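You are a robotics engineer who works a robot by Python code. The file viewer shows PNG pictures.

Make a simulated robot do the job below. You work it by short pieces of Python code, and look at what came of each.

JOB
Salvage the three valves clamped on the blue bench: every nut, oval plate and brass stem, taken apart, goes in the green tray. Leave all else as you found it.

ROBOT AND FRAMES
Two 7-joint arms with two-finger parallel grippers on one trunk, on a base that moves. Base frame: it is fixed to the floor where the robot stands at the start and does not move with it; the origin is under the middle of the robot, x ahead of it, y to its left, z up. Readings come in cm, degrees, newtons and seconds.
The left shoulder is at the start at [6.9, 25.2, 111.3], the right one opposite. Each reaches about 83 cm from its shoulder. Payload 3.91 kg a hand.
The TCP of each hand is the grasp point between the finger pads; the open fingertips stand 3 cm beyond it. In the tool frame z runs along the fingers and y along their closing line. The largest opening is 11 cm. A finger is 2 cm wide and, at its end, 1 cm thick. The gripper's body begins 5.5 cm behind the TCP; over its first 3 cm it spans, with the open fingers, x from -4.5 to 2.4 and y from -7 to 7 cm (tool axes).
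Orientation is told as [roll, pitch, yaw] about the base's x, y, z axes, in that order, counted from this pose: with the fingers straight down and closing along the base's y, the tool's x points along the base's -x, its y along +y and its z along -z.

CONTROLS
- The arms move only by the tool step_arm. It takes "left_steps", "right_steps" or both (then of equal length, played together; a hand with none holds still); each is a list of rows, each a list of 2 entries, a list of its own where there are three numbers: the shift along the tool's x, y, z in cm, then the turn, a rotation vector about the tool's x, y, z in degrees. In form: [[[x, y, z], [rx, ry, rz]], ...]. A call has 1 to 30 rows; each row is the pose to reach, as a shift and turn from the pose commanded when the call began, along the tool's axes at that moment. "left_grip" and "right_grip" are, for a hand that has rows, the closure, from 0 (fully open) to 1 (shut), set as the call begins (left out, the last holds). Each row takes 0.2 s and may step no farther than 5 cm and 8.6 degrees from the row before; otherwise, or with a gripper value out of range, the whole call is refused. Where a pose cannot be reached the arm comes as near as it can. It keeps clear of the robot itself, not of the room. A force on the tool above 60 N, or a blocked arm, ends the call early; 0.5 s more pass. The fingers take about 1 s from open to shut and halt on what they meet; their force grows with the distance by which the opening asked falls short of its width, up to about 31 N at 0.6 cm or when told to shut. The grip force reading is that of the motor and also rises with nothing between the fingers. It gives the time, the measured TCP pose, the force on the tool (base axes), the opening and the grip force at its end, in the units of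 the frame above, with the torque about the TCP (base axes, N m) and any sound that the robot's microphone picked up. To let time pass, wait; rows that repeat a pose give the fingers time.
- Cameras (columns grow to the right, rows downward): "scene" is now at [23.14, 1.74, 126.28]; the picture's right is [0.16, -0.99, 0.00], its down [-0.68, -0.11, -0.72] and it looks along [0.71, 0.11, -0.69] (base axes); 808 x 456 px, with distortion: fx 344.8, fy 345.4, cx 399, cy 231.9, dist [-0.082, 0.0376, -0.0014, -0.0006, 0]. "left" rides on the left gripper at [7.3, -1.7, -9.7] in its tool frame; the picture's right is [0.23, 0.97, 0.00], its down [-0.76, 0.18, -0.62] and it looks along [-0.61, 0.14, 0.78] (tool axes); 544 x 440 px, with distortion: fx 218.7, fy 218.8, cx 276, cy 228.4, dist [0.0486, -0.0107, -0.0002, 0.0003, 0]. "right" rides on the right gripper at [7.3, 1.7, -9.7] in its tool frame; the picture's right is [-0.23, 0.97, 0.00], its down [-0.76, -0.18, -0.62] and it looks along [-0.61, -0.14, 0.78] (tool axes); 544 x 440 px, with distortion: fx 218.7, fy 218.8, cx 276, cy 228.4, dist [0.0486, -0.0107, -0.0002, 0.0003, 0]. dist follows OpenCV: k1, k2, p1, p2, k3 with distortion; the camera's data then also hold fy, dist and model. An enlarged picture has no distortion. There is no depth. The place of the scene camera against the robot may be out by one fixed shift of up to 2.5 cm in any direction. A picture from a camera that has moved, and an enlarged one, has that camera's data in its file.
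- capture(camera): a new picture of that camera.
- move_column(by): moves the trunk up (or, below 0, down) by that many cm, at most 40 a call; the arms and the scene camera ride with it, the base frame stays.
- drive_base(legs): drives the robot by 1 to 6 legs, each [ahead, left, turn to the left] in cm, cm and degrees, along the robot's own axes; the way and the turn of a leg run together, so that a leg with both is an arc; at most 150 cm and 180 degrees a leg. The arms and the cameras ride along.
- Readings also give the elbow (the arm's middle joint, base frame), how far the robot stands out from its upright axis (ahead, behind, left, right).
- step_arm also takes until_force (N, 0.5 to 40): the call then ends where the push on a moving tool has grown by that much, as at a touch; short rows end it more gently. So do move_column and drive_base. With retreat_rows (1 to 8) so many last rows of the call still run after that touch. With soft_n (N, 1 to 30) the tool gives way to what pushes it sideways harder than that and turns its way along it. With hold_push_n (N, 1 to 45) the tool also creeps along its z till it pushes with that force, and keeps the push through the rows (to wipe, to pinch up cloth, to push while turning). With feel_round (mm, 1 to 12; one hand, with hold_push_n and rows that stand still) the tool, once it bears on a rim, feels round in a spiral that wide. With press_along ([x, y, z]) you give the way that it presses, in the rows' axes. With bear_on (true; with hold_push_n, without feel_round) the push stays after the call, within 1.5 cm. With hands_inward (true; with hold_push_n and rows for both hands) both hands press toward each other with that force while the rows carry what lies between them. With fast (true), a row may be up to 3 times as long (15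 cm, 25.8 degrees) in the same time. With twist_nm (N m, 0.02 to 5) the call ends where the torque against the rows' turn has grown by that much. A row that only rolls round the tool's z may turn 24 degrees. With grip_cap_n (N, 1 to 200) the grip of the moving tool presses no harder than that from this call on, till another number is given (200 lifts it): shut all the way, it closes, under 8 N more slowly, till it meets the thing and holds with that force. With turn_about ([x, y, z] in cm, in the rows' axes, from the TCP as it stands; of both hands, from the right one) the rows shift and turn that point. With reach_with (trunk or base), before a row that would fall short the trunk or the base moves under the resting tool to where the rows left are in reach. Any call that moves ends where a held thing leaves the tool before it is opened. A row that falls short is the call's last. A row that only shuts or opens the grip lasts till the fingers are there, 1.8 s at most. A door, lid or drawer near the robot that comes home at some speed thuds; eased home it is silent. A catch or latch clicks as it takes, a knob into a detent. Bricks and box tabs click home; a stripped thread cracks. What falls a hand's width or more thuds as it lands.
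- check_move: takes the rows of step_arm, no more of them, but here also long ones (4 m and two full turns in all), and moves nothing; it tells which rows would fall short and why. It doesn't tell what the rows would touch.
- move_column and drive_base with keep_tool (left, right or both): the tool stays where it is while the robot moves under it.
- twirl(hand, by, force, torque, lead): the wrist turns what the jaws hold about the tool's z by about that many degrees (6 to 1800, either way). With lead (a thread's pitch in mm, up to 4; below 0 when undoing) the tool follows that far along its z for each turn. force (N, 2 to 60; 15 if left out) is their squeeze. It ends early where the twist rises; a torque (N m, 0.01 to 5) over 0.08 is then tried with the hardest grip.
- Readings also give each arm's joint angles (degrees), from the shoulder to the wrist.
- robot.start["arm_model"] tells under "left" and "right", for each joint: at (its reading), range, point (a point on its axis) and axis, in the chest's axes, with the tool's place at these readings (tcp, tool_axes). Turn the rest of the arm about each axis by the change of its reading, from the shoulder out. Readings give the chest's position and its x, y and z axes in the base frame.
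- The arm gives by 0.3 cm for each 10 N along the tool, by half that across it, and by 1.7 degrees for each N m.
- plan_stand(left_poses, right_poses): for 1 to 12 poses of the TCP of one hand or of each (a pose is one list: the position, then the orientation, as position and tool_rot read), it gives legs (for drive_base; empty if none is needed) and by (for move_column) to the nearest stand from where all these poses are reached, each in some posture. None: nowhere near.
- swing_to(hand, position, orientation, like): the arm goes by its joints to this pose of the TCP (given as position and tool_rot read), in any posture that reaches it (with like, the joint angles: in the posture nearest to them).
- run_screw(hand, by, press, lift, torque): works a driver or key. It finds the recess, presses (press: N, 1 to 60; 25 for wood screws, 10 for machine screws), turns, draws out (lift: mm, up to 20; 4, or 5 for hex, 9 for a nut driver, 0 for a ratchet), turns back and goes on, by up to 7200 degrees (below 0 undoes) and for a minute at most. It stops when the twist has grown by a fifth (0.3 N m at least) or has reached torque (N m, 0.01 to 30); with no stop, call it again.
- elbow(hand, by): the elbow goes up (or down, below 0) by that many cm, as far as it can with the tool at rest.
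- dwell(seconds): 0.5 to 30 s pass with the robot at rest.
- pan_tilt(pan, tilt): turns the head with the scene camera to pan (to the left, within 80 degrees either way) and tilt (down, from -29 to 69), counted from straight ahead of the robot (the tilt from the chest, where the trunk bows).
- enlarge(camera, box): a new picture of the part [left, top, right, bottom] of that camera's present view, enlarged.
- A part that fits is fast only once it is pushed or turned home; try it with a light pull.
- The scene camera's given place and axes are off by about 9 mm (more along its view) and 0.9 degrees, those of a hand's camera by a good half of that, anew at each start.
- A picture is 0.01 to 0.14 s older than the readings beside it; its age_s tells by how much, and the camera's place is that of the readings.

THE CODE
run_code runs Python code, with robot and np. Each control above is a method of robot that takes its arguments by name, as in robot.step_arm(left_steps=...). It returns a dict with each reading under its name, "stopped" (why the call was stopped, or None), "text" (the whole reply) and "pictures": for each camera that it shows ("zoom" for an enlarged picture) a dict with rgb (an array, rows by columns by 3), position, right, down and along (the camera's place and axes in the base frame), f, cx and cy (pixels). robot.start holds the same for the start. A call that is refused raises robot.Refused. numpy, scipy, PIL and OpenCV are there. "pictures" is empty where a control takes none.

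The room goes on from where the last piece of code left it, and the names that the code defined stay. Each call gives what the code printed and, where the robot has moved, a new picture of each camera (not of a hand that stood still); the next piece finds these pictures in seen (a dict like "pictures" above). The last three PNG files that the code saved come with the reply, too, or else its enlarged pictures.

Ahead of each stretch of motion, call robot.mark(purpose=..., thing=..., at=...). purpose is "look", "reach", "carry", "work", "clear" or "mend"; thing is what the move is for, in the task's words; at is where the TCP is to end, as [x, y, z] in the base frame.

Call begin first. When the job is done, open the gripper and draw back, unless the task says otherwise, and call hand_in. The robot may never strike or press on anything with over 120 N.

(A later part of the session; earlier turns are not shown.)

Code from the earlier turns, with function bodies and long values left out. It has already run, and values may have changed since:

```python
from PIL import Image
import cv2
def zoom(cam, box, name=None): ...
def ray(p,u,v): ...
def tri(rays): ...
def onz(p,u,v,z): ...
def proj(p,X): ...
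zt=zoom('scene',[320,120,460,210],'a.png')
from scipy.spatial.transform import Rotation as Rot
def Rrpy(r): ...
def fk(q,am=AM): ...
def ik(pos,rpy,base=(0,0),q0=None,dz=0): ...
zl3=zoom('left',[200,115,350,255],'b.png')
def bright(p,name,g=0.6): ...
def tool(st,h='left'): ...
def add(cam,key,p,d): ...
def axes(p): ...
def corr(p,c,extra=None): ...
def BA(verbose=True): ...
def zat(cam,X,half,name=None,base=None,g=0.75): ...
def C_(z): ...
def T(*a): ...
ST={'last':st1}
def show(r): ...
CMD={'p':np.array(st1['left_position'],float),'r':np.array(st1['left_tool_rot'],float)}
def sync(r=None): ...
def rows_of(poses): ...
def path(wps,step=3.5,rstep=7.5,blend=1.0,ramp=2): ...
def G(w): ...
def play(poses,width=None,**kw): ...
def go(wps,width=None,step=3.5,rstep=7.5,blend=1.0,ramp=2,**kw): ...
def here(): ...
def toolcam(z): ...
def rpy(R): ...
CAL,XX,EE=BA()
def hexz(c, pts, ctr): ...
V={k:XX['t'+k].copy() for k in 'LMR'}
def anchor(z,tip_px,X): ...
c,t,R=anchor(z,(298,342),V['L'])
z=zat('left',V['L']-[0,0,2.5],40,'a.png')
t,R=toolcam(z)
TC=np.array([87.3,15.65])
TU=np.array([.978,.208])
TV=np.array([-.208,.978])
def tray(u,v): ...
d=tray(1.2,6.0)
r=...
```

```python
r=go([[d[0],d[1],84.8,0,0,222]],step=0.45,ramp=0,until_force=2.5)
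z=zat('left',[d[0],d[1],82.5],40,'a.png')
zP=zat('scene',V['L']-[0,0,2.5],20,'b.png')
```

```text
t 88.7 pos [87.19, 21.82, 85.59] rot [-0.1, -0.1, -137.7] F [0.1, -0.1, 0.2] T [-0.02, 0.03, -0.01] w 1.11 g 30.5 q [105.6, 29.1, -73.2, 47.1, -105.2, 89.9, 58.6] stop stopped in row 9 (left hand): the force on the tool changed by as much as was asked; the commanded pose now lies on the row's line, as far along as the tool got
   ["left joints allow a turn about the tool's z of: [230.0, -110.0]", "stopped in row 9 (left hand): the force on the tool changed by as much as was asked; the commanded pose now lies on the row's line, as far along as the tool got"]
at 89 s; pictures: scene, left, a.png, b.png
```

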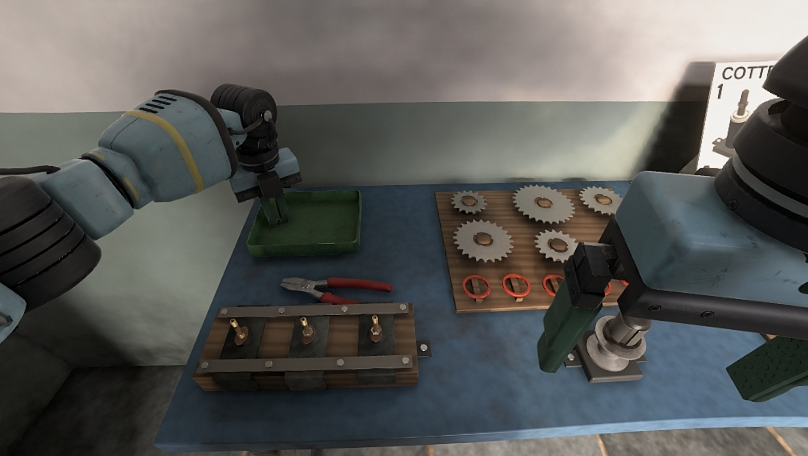

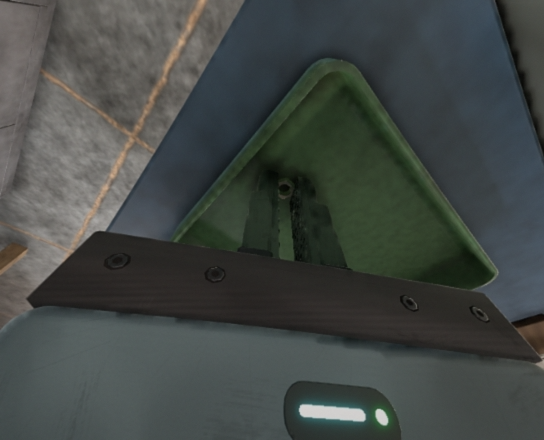

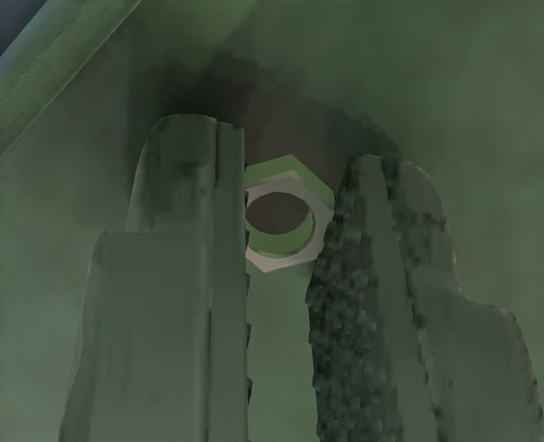

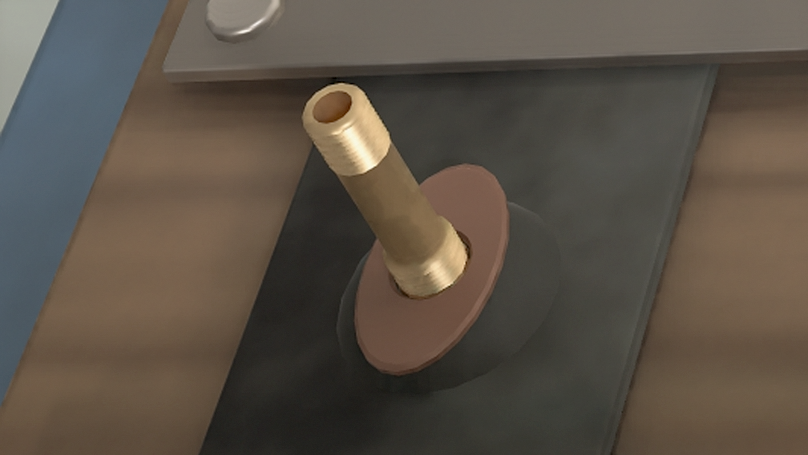

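```python
cP=corr(zP,CAL['scene']);cP['position']=cP['position']+(V['L']-onz(cP,332,107,V['L'][2]))
print('plate ends',onz(cP,390,372,86.97),onz(cP,475,166,86.97))
robot.mark(purpose="clear",thing="nut in the green tray",at=[d[0],d[1],91])
r=play([here()],width=3.5)
robot.mark(purpose="reach",thing="oval plate of the left valve",at=[V['L'][0],V['L'][1],89.65])
v=V['L']
r=go([[d[0]-1,d[1]-.3,92,0,0,212],[v[0]+2,v[1]+.5,96.5,0,0,108],[v[0],v[1],94,0,0,101.5]],blend=3,rstep=8.2)
z=zat('left',v-[0,0,1.5],50,'a.png')
z2=zat('scene',[87,16,83],40,'b.png')
t,R=toolcam(z);print(t,rpy(R),proj(C_(z),v))
```

```text
plate ends [60.41 14.54 86.97] [63.01 14.87 86.97]
t 89.2 pos [87.18, 21.81, 85.59] rot [-0.1, -0.1, -137.7] F [0.1, -0.4, 0.0] T [0.0, 0.04, 0.02] w 3.53 g 0.0 q [105.6, 29.1, -73.2, 47.2, -105.2, 89.9, 58.6] stop None
   ["left joints allow a turn about the tool's z of: [230.0, -110.0]"]
Traceback (most recent call last):
  File "code28", line 8, in <module>
    r=go([[d[0]-1,d[1]-.3,92,0,0,212],[v[0]+2,v[1]+.5,96.5,0,0,108],[v[0],v[1],94,0,0,101.5]],blend=3,rstep=8.2)
  File "code14", line 42, in go
    def go(wps,width=None,step=3.5,rstep=7.5,blend=1.0,ramp=2,**kw): return play(path(wps,step,rstep,blend,ramp),width,**kw)
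                                                                            ~~~~^^^^^^^^^^^^^^^^^^^^^^^^^^^^^^^^^^^^^^^^^^^^
  File "code14", line 38, in play
    r=robot.step_arm(left_steps=rows_of(poses),**kw);show(r)
Refused: the rows must be a list of 1 to 30 entries
at 89 s; pictures: scene, left
```

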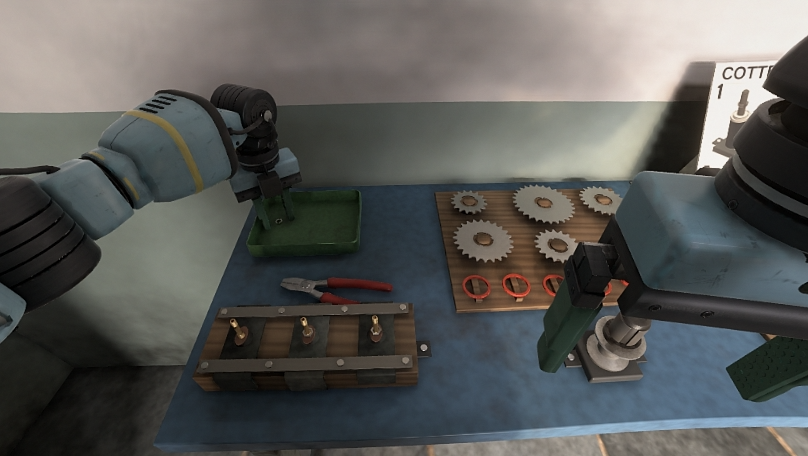

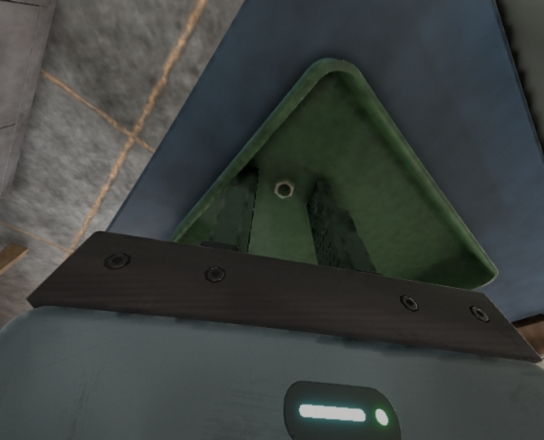

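```python
def sync(r=None):
    r=r or ST['last'];CMD['p']=np.array(r['left_position'],float);a=np.array(r['left_tool_rot'],float)
    ref=r['left_joint angles'][6]+130
    a[2]+=360*round((ref-a[2])/360);CMD['r']=a
sync();print(here())
r=go([[d[0]-1,d[1]-.3,92,0,0,212],[v[0]+2,v[1]+.5,96.5,0,0,105],[v[0],v[1],94,0,0,98]],blend=3,rstep=8.2)
z=zat('left',v-[0,0,1.5],50,'a.png')
z2=zat('scene',[87,16,83],40,'b.png')
t,R=toolcam(z);print(t,rpy(R),proj(C_(z),v))
```

```text
[ 87.18  21.81  85.59  -0.1   -0.1  222.3 ]
t 93.2 pos [61.59, 14.96, 93.82] rot [-0.2, -0.1, 97.9] F [0.8, 0.0, 0.6] T [0.0, -0.02, -0.01] w 3.53 g 0.1 q [105.0, 59.2, -71.1, 125.9, -91.8, 99.7, -16.8] stop None
   ["left joints allow a turn about the tool's z of: [150.0, -190.0]"]
[61.66 14.86 93.91] [-0.11 -0.08 97.77] [274.4  261.21]
at 93 s; pictures: scene, left, a.png, b.png
```

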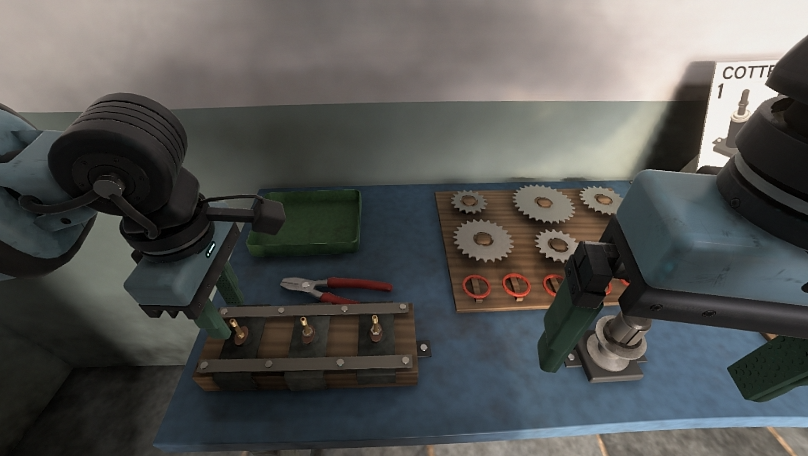

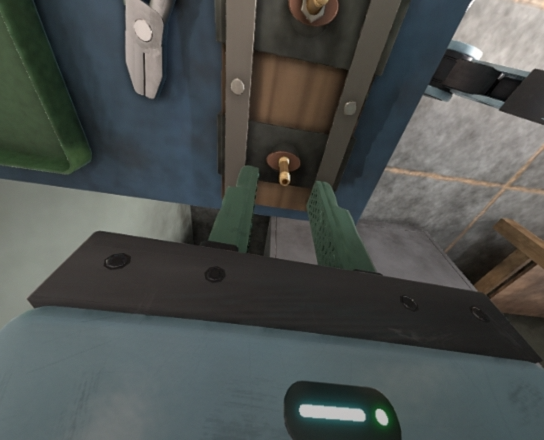

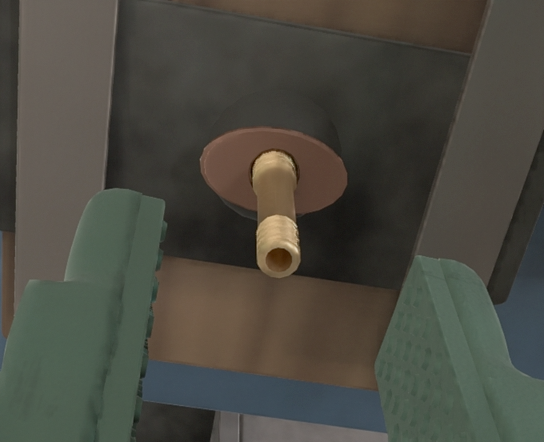

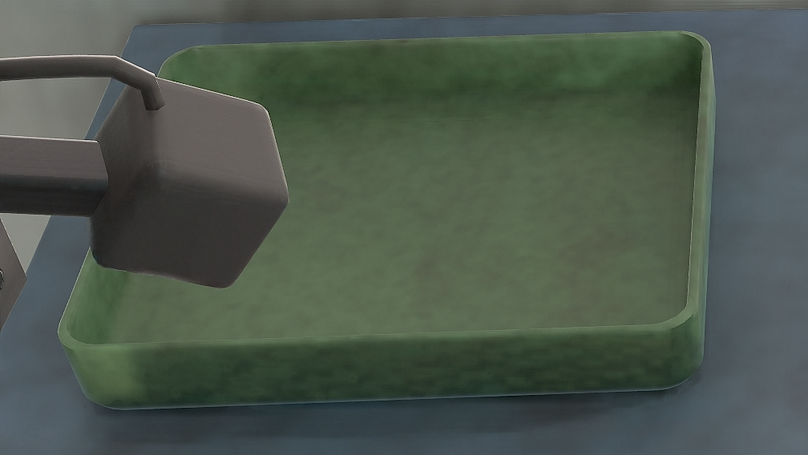

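```python
c,t,R=anchor(z,(278.5,260),v);print('tcp',t)
def plate_fit(c,ctr,zp=86.97):
    im=c['rgb'].astype(float);Rr,Gg,Bb=im[...,0],im[...,1],im[...,2]
    m=((Rr>1.3*Gg)&(Rr>1.4*Bb)&(Gg<1.5*Bb)&(Rr>25)).astype(np.uint8)
    m=cv2.morphologyEx(m,cv2.MORPH_OPEN,np.ones((3,3),np.uint8))
    ys,xs=np.nonzero(m)
    D=np.outer((xs-c['cx'])/c['f'],c['right'])+np.outer((ys-c['cy'])/c['f'],c['down'])+c['along']
    X=c['position']+D*((zp-c['position'][2])/D[:,2])[:,None]
    X=X[np.linalg.norm(X[:,:2]-ctr[:2],axis=1)<1.7]
    h=cv2.convexHull(((X[:,:2]-ctr[:2])*100).astype(np.float32))
    (cx,cy),(a,b),ang=cv2.fitEllipse(h)
    return ctr[:2]+np.array([cx,cy])/100,a/100,b/100,(ang+90+90)%180-90
print(plate_fit(c,v), onz(c,201,161,86.97),onz(c,347,178,86.97))
print('bar edges',onz(c,108,150,86.55),onz(c,440,170,86.55))
CMD['p']=np.r_[t[:2],93.9]
r=go([[v[0],v[1],92,0,0,98],[v[0],v[1],89.7,0,0,98]],step=1.2,ramp=1)
r=play([here()],width=0,grip_cap_n=10)
z=zat('left',v-[0,0,2.5],50,'a.png')
z2=zat('scene',v-[0,0,2.5],25,'b.png')
```

```text
tcp [61.71 14.9  93.91]
(array([61.73, 14.72]), 1.603056640625, 2.6706948852539063, 11.398704528808594) [63.   15.   86.97] [60.46 14.36 86.97]
bar edges [64.59 15.56 86.55] [58.84 13.77 86.55]
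t 94.6 pos [61.57, 14.65, 89.63] rot [0.0, 0.0, 97.9] F [-0.3, 0.8, 1.4] T [-0.02, -0.02, -0.02] w 3.53 g 0.1 q [100.1, 59.0, -73.6, 125.6, -97.7, 95.7, -17.2] stop None
   ["left joints allow a turn about the tool's z of: [150.0, -190.0]"]
t 95.6 pos [61.57, 14.66, 89.63] rot [0.0, 0.0, 97.9] F [-0.3, -0.6, -0.6] T [-0.01, -0.01, -0.01] w 2.59 g 8.5 q [100.1, 59.0, -73.6, 125.6, -97.7, 95.7, -17.2] stop None
   ["left joints allow a turn about the tool's z of: [150.0, -190.0]"]
at 96 s; pictures: scene, left, a.png, b.png
```

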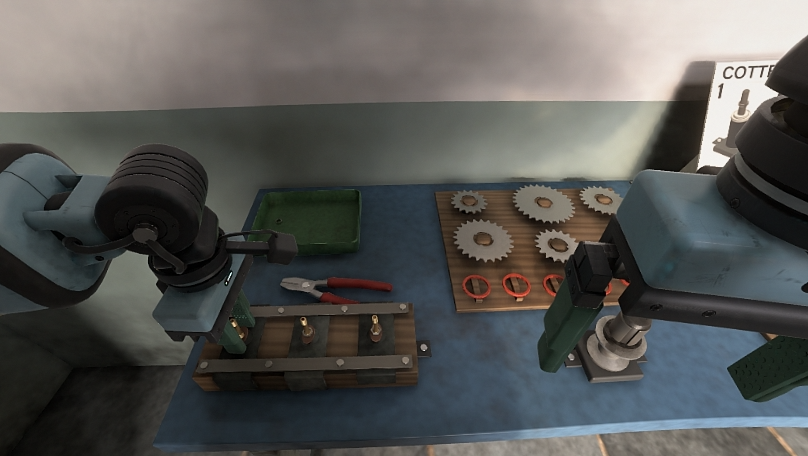

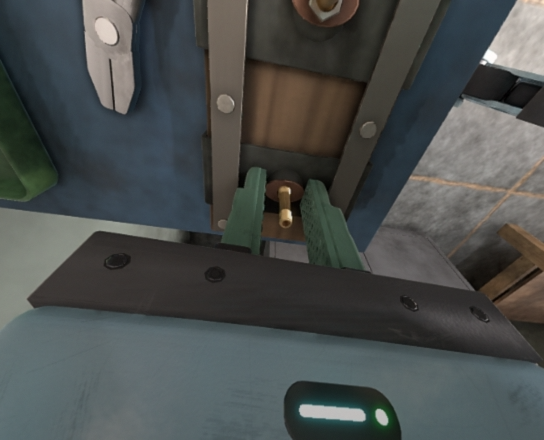

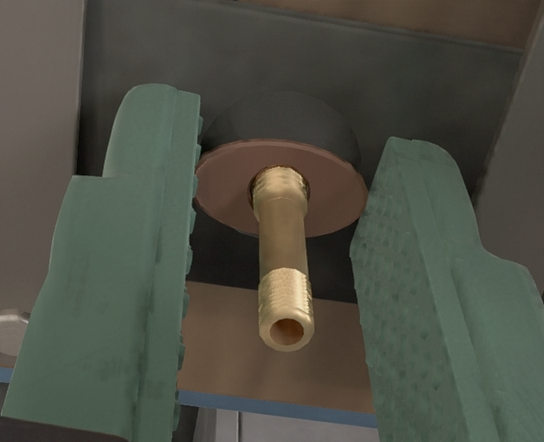

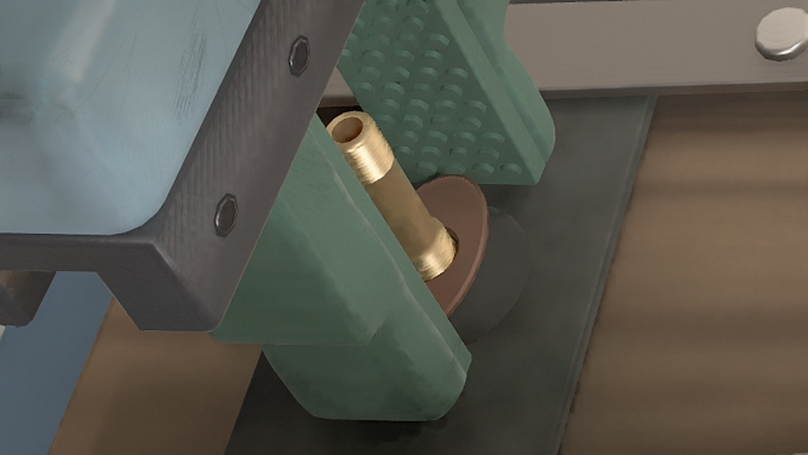

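```python
d=tray(-3.3,5.8)
robot.mark(purpose="carry",thing="oval plate of the left valve to the green tray",at=[d[0],d[1],85.6])
r=go([here()+[0,0,4.4,0,0,0]],step=0.5,ramp=1,until_force=8)
z=zat('left',v-[0,0,0],50,'a.png')
z2=zat('scene',v-[0,0,1],25,'b.png')
```

```text
t 97.9 pos [61.72, 14.76, 94.14] rot [-0.1, 0.0, 97.9] F [-0.1, -0.5, 0.8] T [-0.01, -0.02, 0.02] w 2.61 g 7.6 q [104.5, 58.7, -69.9, 126.0, -91.6, 100.6, -16.2] stop None
   ["left joints allow a turn about the tool's z of: [150.0, -180.0]"]
at 98 s; pictures: scene, left, a.png, b.png
```

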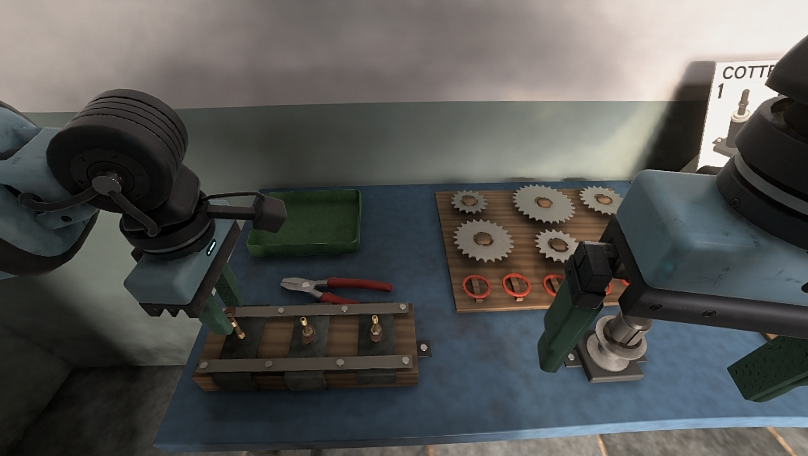

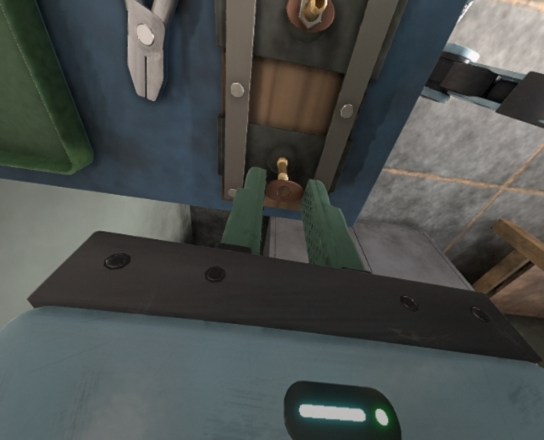

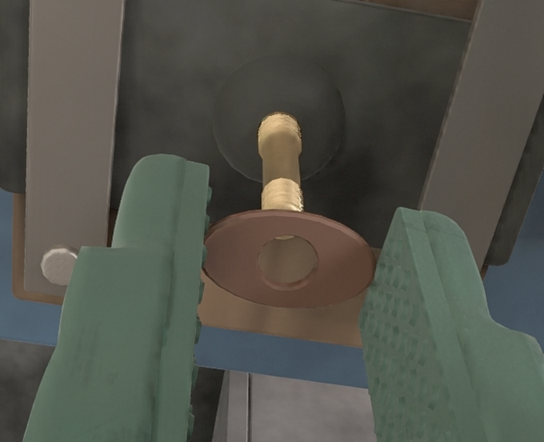

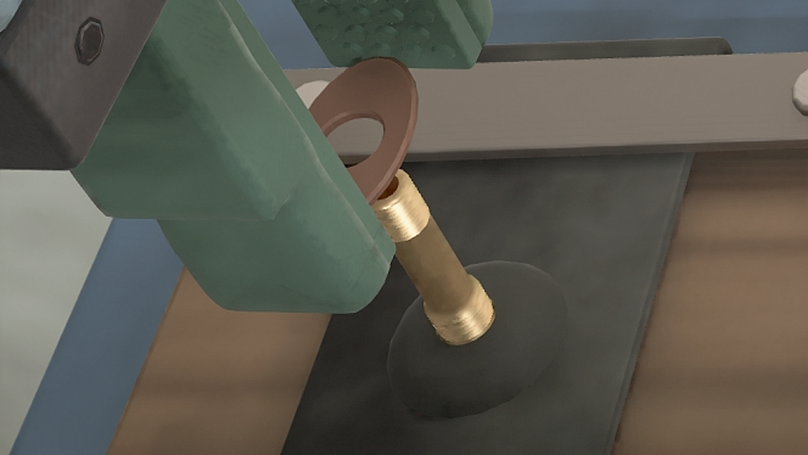

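```python
c3=corr(zl3,CAL['left'],EE['l1']);ct=corr(zt,CAL['scene'],EE['s0'])
for a,b in [((420,215),(172,308)),((94,211),(622,296)),((122,398),(590,122)),((393,402),(190,132))]:
    X=T((c3,*a),(ct,*b))[0];print(X,(X[:2]-TC)@TU,(X[:2]-TC)@TV)
for px in [(150,210),(360,212),(108,300),(408,300),(260,401)]:
    X=onz(c3,*px,85.0);print(px,round((X[:2]-TC)@TU,2),round((X[:2]-TC)@TV,2))
d=tray(-2.9,5.8)
r=go([[64,15.5,95,0,0,98],[d[0],d[1],92,0,0,100],[d[0],d[1],85.75,0,0,100]],blend=3,ramp=3)
print('held',r['left_width'])
z=zat('left',[d[0],d[1],82.5],60,'b.png')
if not r['stopped']:
    robot.mark(purpose="clear",thing="oval plate in the green tray",at=[d[0],d[1],91])
    r=play([here()],width=3.3,grip_cap_n=200)
    robot.mark(purpose="reach",thing="brass stem of the left valve",at=[v[0],v[1],90.7])
    r=go([[d[0],d[1],92,0,0,100],[v[0]+2,v[1]+.5,96.5,0,0,101],[v[0],v[1],94,0,0,101.5]],blend=3)
    z=zat('left',v-[0,0,1.5],50,'a.png')
    t,R=toolcam(z);print(t,rpy(R),proj(C_(z),v))
```

```text
[78.54 23.22 84.94] -6.989467263389744 9.221647958403988
[82.52  5.29 84.76] -6.82916453502962 -9.139182470620165
[96.31  8.08 84.91] 7.237393571605884 -9.280341980654974
[92.36 26.33 84.99] 7.175564975257661 9.396216367156542
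(150, 210) -7.07 -5.93
(360, 212) -7.15 5.81
(108, 300) -0.96 -9.09
(408, 300) -1.28 9.3
(260, 401) 7.25 0.25
t 100.8 pos [83.22, 20.69, 85.86] rot [0.0, 0.2, 100.0] F [1.1, 0.0, 0.0] T [0.01, -0.01, -0.01] w 2.61 g 8.3 q [103.9, 37.5, -74.6, 66.2, -103.1, 90.9, -53.0] stop None
   ["left joints allow a turn about the tool's z of: [120.0, -230.0]"]
held 2.61
t 101.3 pos [83.22, 20.7, 85.87] rot [-0.1, 0.2, 100.0] F [-0.2, 0.1, -0.3] T [-0.02, -0.03, -0.01] w 3.29 g 0.0 q [103.9, 37.6, -74.6, 66.2, -103.1, 90.9, -53.0] stop None
   ["left joints allow a turn about the tool's z of: [120.0, -230.0]"]
t 104.0 pos [61.64, 14.89, 94.04] rot [-0.1, -0.1, 101.2] F [0.2, 0.5, 0.2] T [0.01, 0.0, -0.04] w 3.29 g 0.0 q [104.5, 58.5, -70.1, 125.7, -91.6, 100.7, -12.8] stop None
   ["left joints allow a turn about the tool's z of: [160.0, -180.0]"]
[61.67 14.85 93.99] [  0.01  -0.11 101.5 ] [274.45 260.93]
at 104 s; pictures: scene, left, b.png, a.png
```

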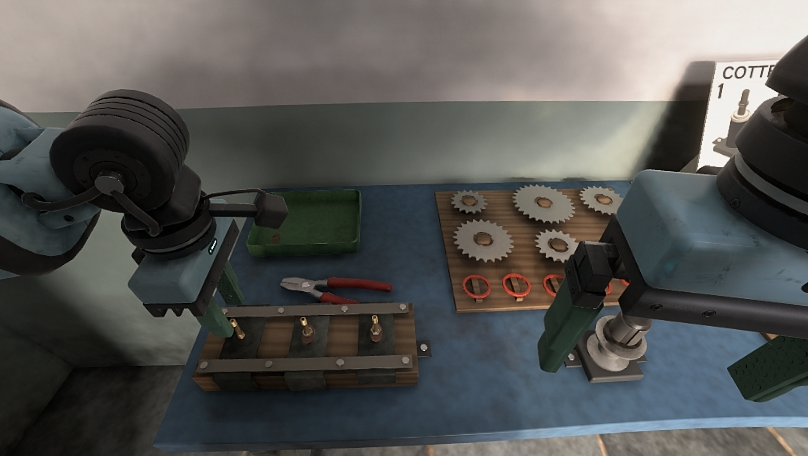

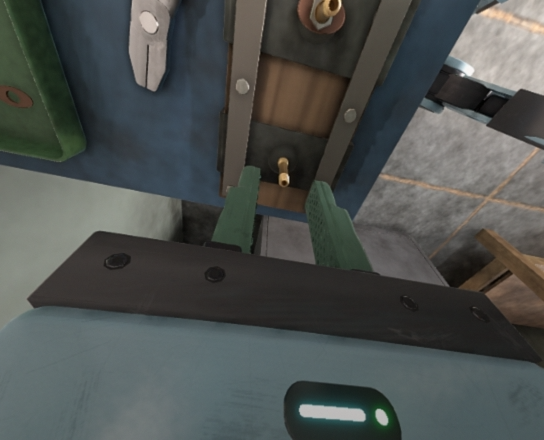

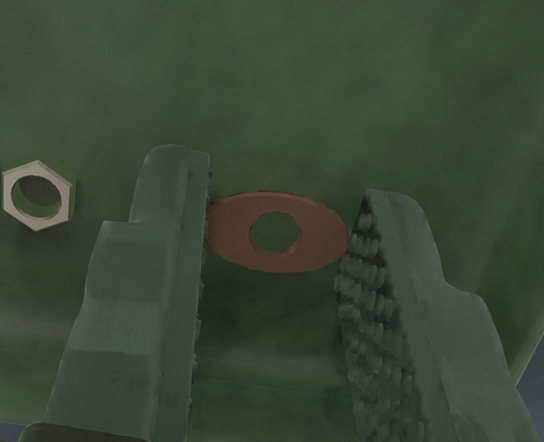

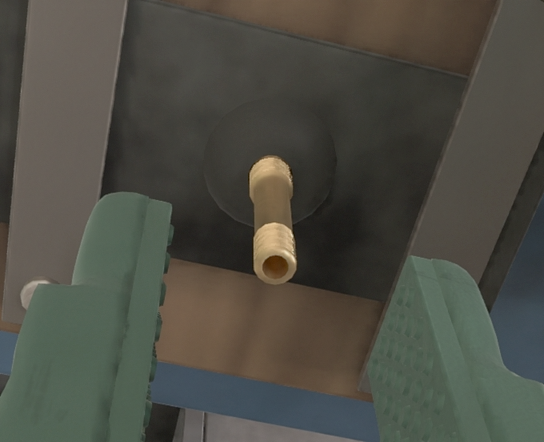

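```python
c,t,R=anchor(z,(275.5,266),v);print('tcp',t)
CMD['p']=(CMD['p']+np.r_[t[:2],94.0])/2
r=go([[v[0],v[1],90.7,0,0,101.5]],width=1.8,step=1.2,ramp=1)
r=play([here()],width=0)
robot.mark(purpose="work",thing="pull the brass stem of the left valve out of the rubber",at=[v[0],v[1],93.7])
r=go([here()+[0,0,3,0,0,0]],step=0.2,ramp=0,until_force=40)
z=zat('left',v-[0,0,1.5],50,'a.png')
z2=zat('scene',v-[0,0,2],25,'b.png')
```

```text
tcp [61.72 14.78 93.99]
t 105.2 pos [61.59, 14.73, 90.71] rot [0.0, 0.0, 101.2] F [0.2, -0.3, 0.5] T [0.0, -0.01, -0.01] w 1.8 g 0.2 q [100.6, 58.8, -72.0, 125.8, -96.2, 97.5, -13.4] stop None
   ["left joints allow a turn about the tool's z of: [150.0, -180.0]"]
t 105.7 pos [61.6, 14.72, 90.7] rot [0.0, 0.0, 101.2] F [0.1, -0.1, 0.6] T [0.01, 0.0, 0.0] w 0.51 g 30.8 q [100.6, 58.8, -72.0, 125.8, -96.3, 97.4, -13.4] stop None
   ["left joints allow a turn about the tool's z of: [150.0, -180.0]"]
t 109.0 pos [61.71, 14.58, 93.53] rot [-0.1, 0.0, 101.2] F [-0.2, -0.8, -0.4] T [-0.01, 0.04, 0.03] w 0.01 g 24.2 q [104.2, 58.6, -71.1, 125.7, -92.5, 99.7, -12.9] stop stopped in row 15 (left hand): the held thing left the tool; the commanded pose is now the measured one
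   ["left joints allow a turn about the tool's z of: [160.0, -180.0]", 'stopped in row 15 (left hand): the held thing left the tool; the commanded pose is now the measured one']
at 109 s; pictures: scene, left, a.png, b.png
```

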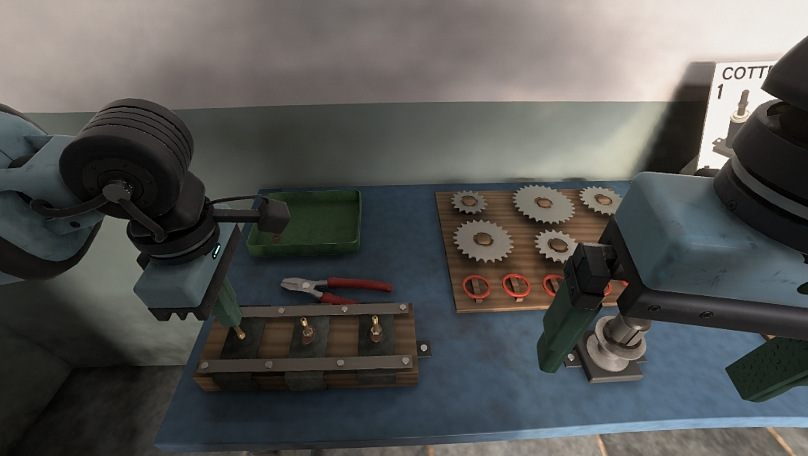

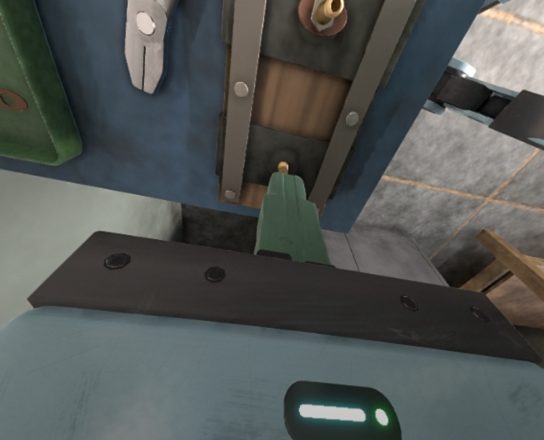

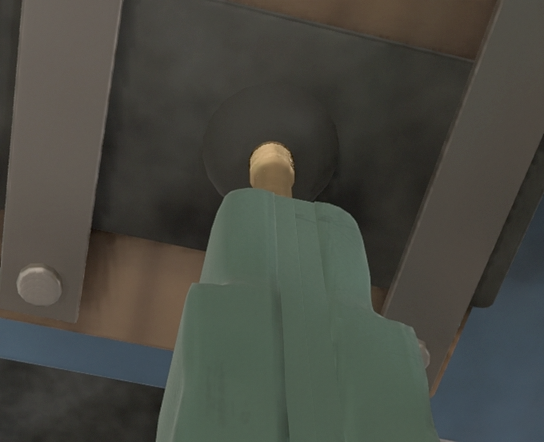

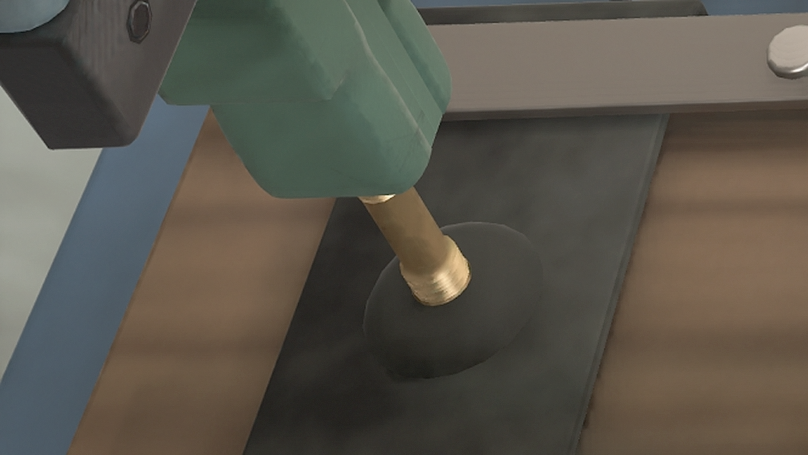

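```python
robot.mark(purpose="mend",thing="grip the brass stem of the left valve again",at=[v[0],v[1],90.7])
CMD['p']=np.array([61.72,14.68,93.55])
r=play([here()],width=1.8)
z=zat('left',v-[0,0,1.5],40,'a.png')
print(proj(C_(z),v))
r=go([[v[0],v[1],90.7,0,0,101.5]],step=1.2,ramp=1)
r=play([here()],width=0)
robot.mark(purpose="work",thing="work the brass stem of the left valve out of the rubber",at=[v[0],v[1],93.7])
for k in range(3):
    r=play([here()+[0,0,0.25,0,0,0]])
z=zat('left',v-[0,0,1.5],50,'b.png')
z2=zat('scene',v-[0,0,2],25,'c.png')
```

```text
t 109.6 pos [61.7, 14.59, 93.53] rot [-0.1, 0.0, 101.2] F [-0.3, 0.2, 0.3] T [0.01, 0.0, 0.0] w 1.79 g 0.0 q [104.1, 58.6, -71.1, 125.6, -92.5, 99.6, -12.9] stop None
   ["left joints allow a turn about the tool's z of: [160.0, -180.0]"]
[274.77 276.1 ]
t 110.8 pos [61.78, 14.9, 90.66] rot [0.0, 0.0, 101.2] F [-0.6, 0.3, 0.6] T [0.0, 0.0, -0.01] w 1.79 g 0.1 q [100.8, 59.0, -72.8, 125.5, -96.4, 96.8, -13.7] stop None
   ["left joints allow a turn about the tool's z of: [150.0, -180.0]"]
t 111.6 pos [61.56, 14.86, 90.73] rot [0.1, -0.1, 101.7] F [-1.7, 0.0, 1.4] T [-0.06, 0.05, 0.0] w 0.51 g 30.8 q [100.8, 59.0, -72.7, 125.5, -96.2, 97.0, -13.4] stop None
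   ["left joints allow a turn about the tool's z of: [150.0, -180.0]"]
t 112.1 pos [61.55, 14.86, 90.73] rot [0.1, -0.1, 101.7] F [0.0, -0.5, -4.5] T [0.01, 0.06, 0.02] w 0.51 g 30.7 q [100.9, 59.0, -72.6, 125.7, -96.2, 97.0, -13.3] stop None
   ["left joints allow a turn about the tool's z of: [160.0, -180.0]"]
t 112.4 pos [61.57, 14.85, 90.74] rot [0.2, -0.2, 101.7] F [-2.6, 1.0, -9.7] T [0.04, 0.07, 0.0] w 0.51 g 31.0 q [100.9, 58.9, -72.6, 125.6, -96.1, 97.2, -13.2] stop None
   ["left joints allow a turn about the tool's z of: [160.0, -180.0]"]
t 113.0 pos [61.69, 14.76, 90.83] rot [0.1, -0.1, 101.7] F [-2.2, -0.8, -16.9] T [-0.04, -0.03, -0.02] w 0.46 g 30.8 q [101.0, 59.0, -72.5, 125.7, -96.0, 97.2, -13.2] stop None
   ["left joints allow a turn about the tool's z of: [160.0, -180.0]"]
at 113 s; pictures: scene, left, a.png, b.png, c.png
```

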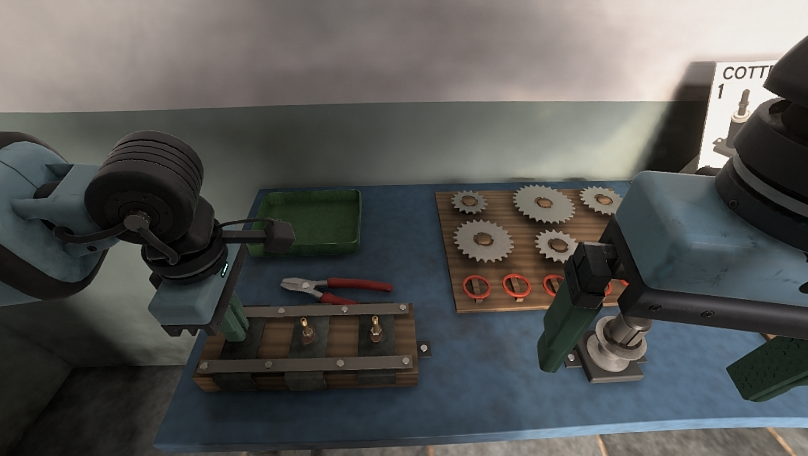

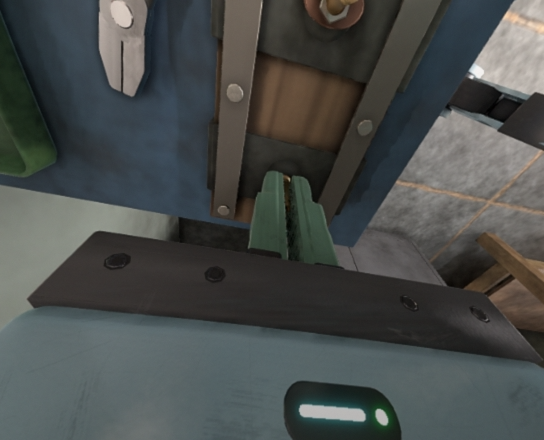

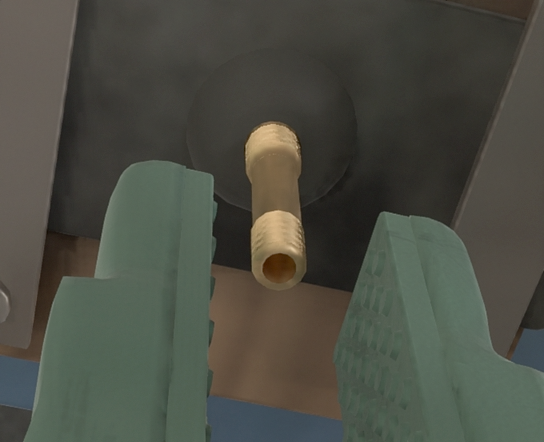

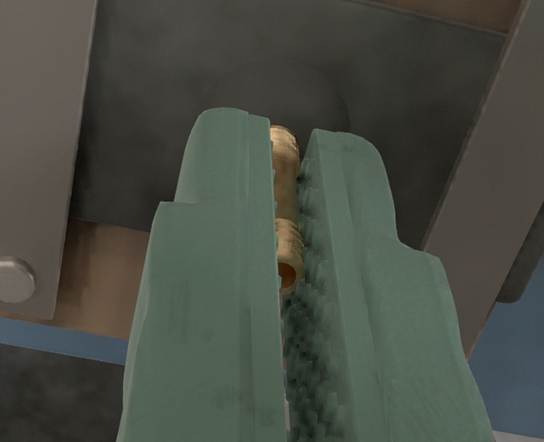

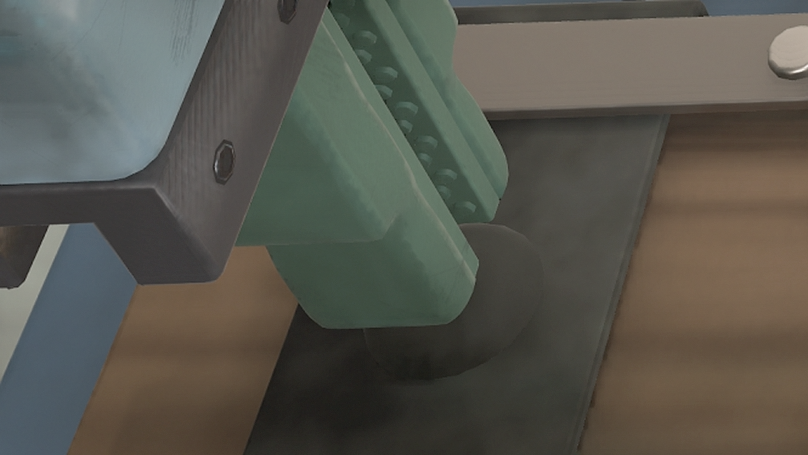

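```python
def tilt(P0,rv,arm=4.2,up=0):
    R=Rrpy(P0[3:]);piv=P0[:3]+R@[0,0,arm]
    R2=R@Rot.from_rotvec(np.radians(rv)).as_matrix()
    a=rpy(R2);a[2]+=360*round((P0[5]-a[2])/360)
    return np.r_[piv-R2@[0,0,arm]+[0,0,up],a]
P0=here()
for a in (4,8,12):
    r=play([tilt(P0,[a,0,0])])
    if r['stopped'] or np.linalg.norm(r['left_wrist_torque'])>1.2: break
z=zat('left',v-[0,0,1.5],50,'b.png')
z2=zat('scene',v-[0,0,2],25,'c.png')
```

```text
t 113.5 pos [61.53, 14.78, 90.85] rot [-3.1, -0.1, 101.6] F [-0.9, 0.1, -15.7] T [-0.07, 0.52, 0.0] w 0.52 g 30.9 q [100.7, 59.7, -72.5, 128.3, -98.9, 96.5, -11.7] stop None
   ["left joints allow a turn about the tool's z of: [160.0, -180.0]"]
t 114.0 pos [61.3, 14.78, 90.9] rot [-6.6, -0.1, 101.7] F [2.3, 0.1, -14.7] T [-0.18, 0.62, -0.03] w 0.58 g 31.2 q [100.4, 60.5, -72.7, 131.3, -102.5, 95.8, -9.8] stop None
   ["left joints allow a turn about the tool's z of: [160.0, -180.0]"]
t 114.6 pos [61.11, 14.73, 91.06] rot [-10.7, -0.3, 102.0] F [6.3, 1.3, -10.8] T [-0.1, 0.62, 0.01] w 0.69 g 31.3 q [100.2, 61.0, -73.0, 134.2, -106.7, 95.5, -7.6] stop None
   ["left joints allow a turn about the tool's z of: [160.0, -180.0]"]
at 115 s; pictures: scene, left, b.png, c.png
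```

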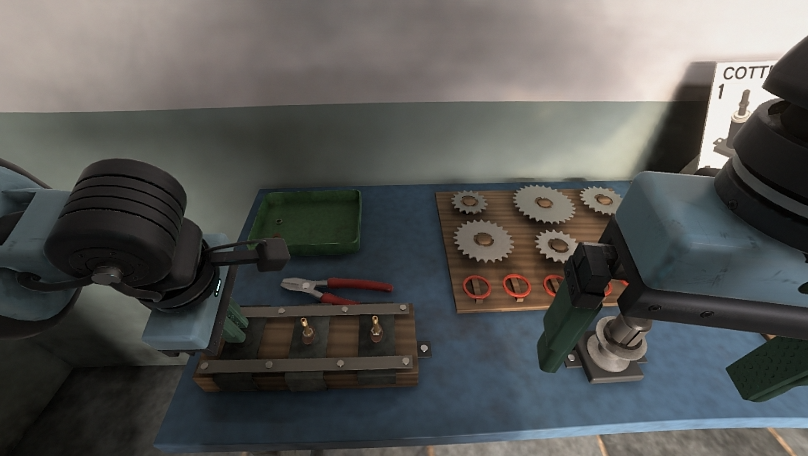

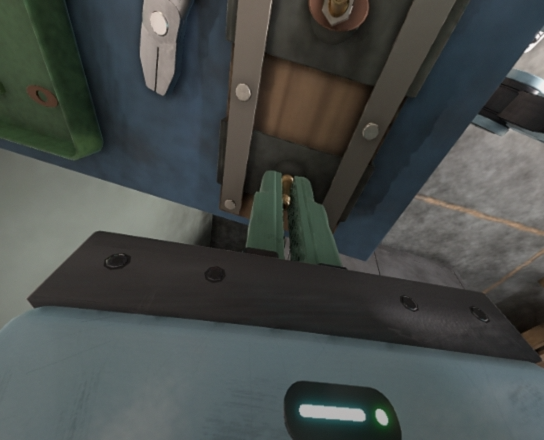

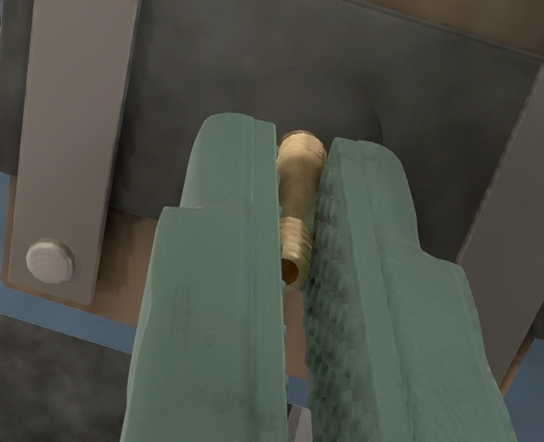

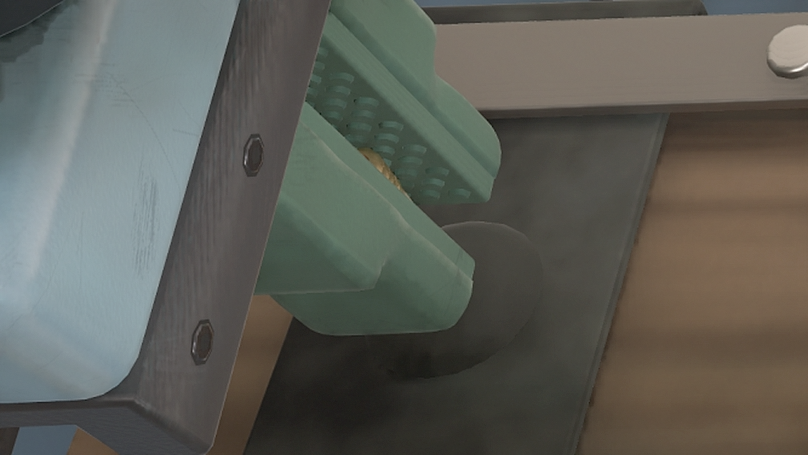

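```python
r=play([tilt(P0,[6,0,0]),P0])
za=zat('left',v-[0,0,1.5],30,'a.png')
for k in range(3):
    r=go([here()+[0,0,0,0,0,-20]],rstep=7,ramp=0)
    if r['stopped']: break
z=zat('left',v-[0,0,1.5],30,'b.png')
z2=zat('scene',v-[0,0,2],25,'c.png')
```

```text
t 115.3 pos [61.72, 14.74, 91.14] rot [0.4, 0.0, 101.6] F [-3.6, -1.3, -12.6] T [-0.02, 0.04, -0.01] w 0.46 g 31.0 q [100.7, 58.8, -71.7, 125.5, -95.5, 97.7, -13.5] stop None
   ["left joints allow a turn about the tool's z of: [160.0, -180.0]"]
t 116.2 pos [61.61, 14.76, 91.19] rot [0.4, 0.1, 81.9] F [-4.8, -1.3, -9.3] T [-0.03, 0.12, 0.01] w 0.49 g 31.6 q [101.5, 58.9, -72.6, 125.3, -95.2, 97.3, -33.3] stop None
   ["left joints allow a turn about the tool's z of: [140.0, -200.0]"]
t 117.1 pos [61.61, 14.78, 91.27] rot [0.3, 0.0, 61.8] F [-1.6, -0.4, -6.9] T [0.0, 0.01, 0.07] w 0.46 g 30.6 q [101.5, 59.0, -72.4, 125.6, -95.4, 97.4, -53.2] stop None
   ["left joints allow a turn about the tool's z of: [120.0, -220.0]"]
t 118.0 pos [61.6, 14.73, 91.3] rot [0.3, 0.1, 41.6] F [-1.2, 1.5, -5.7] T [0.03, 0.09, -0.02] w 0.46 g 31.0 q [102.8, 58.9, -74.0, 125.5, -95.2, 96.9, -73.1] stop None
   ["left joints allow a turn about the tool's z of: [100.0, -240.0]"]
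at 118 s; pictures: scene, left, a.png, b.png, c.png
```

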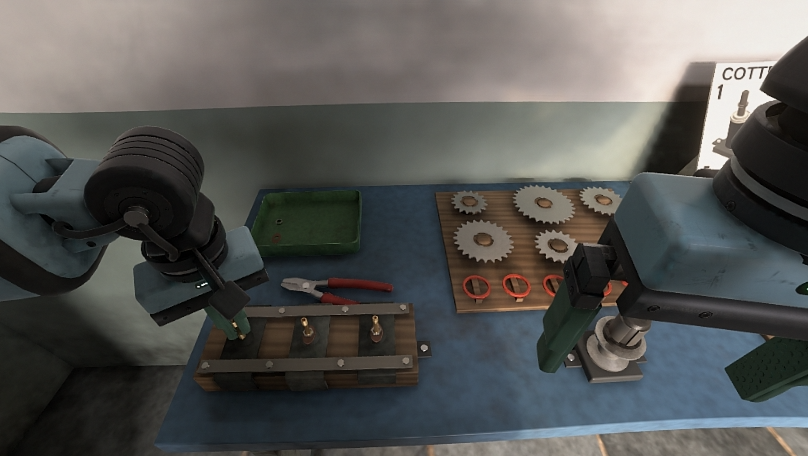

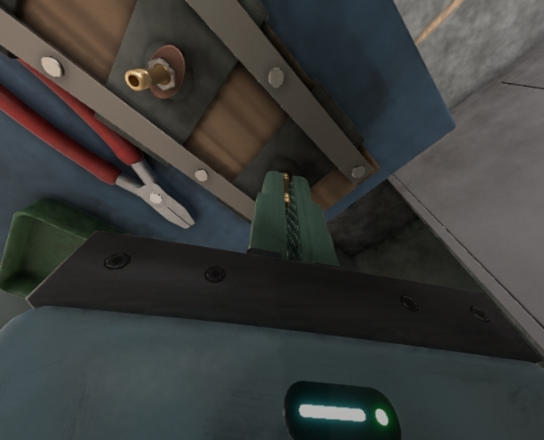

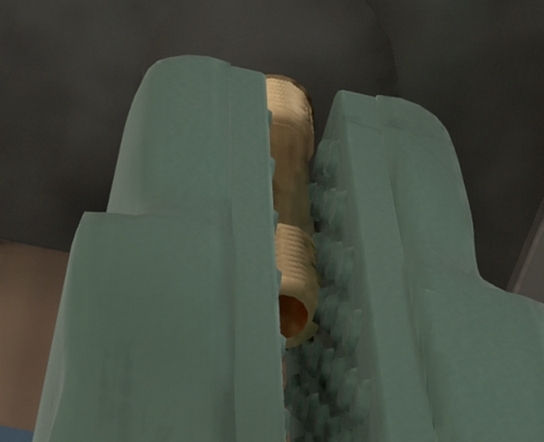

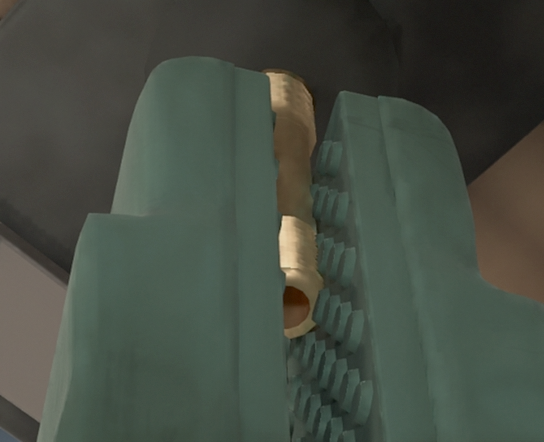

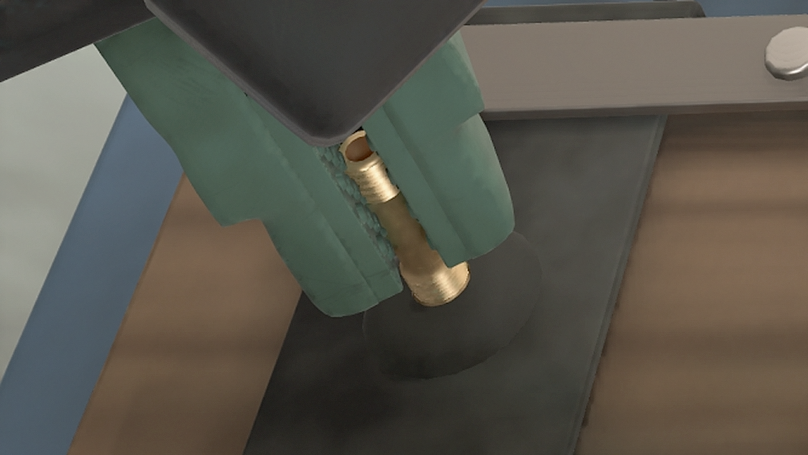

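```python
def crop(p,box,s=3,g=0.7):
    im=Image.fromarray((255*(p['rgb']/255.)**g).astype(np.uint8)).crop(box);return im.resize((im.width*s,im.height*s),Image.LANCZOS)
def side(ims,name):
    W=sum(i.width for i in ims);H=max(i.height for i in ims);o=Image.new('RGB',(W,H));x=0
    for i in ims:o.paste(i,(x,0));x+=i.width
    o.save(name)
side([crop(za,(240,60,350,360)),crop(z,(240,55,350,355))],'a.png')
z3=zat('scene',V['L']-[0,0,2.5],20)
side([crop(zP,(280,70,490,320)),crop(z3,(280,70,490,320))],'b.png')
zp=zat('scene',XX['pl']+[0.5,-3,0],36,'c.png')
```

```text
at 118 s; pictures: a.png, b.png, c.png
```

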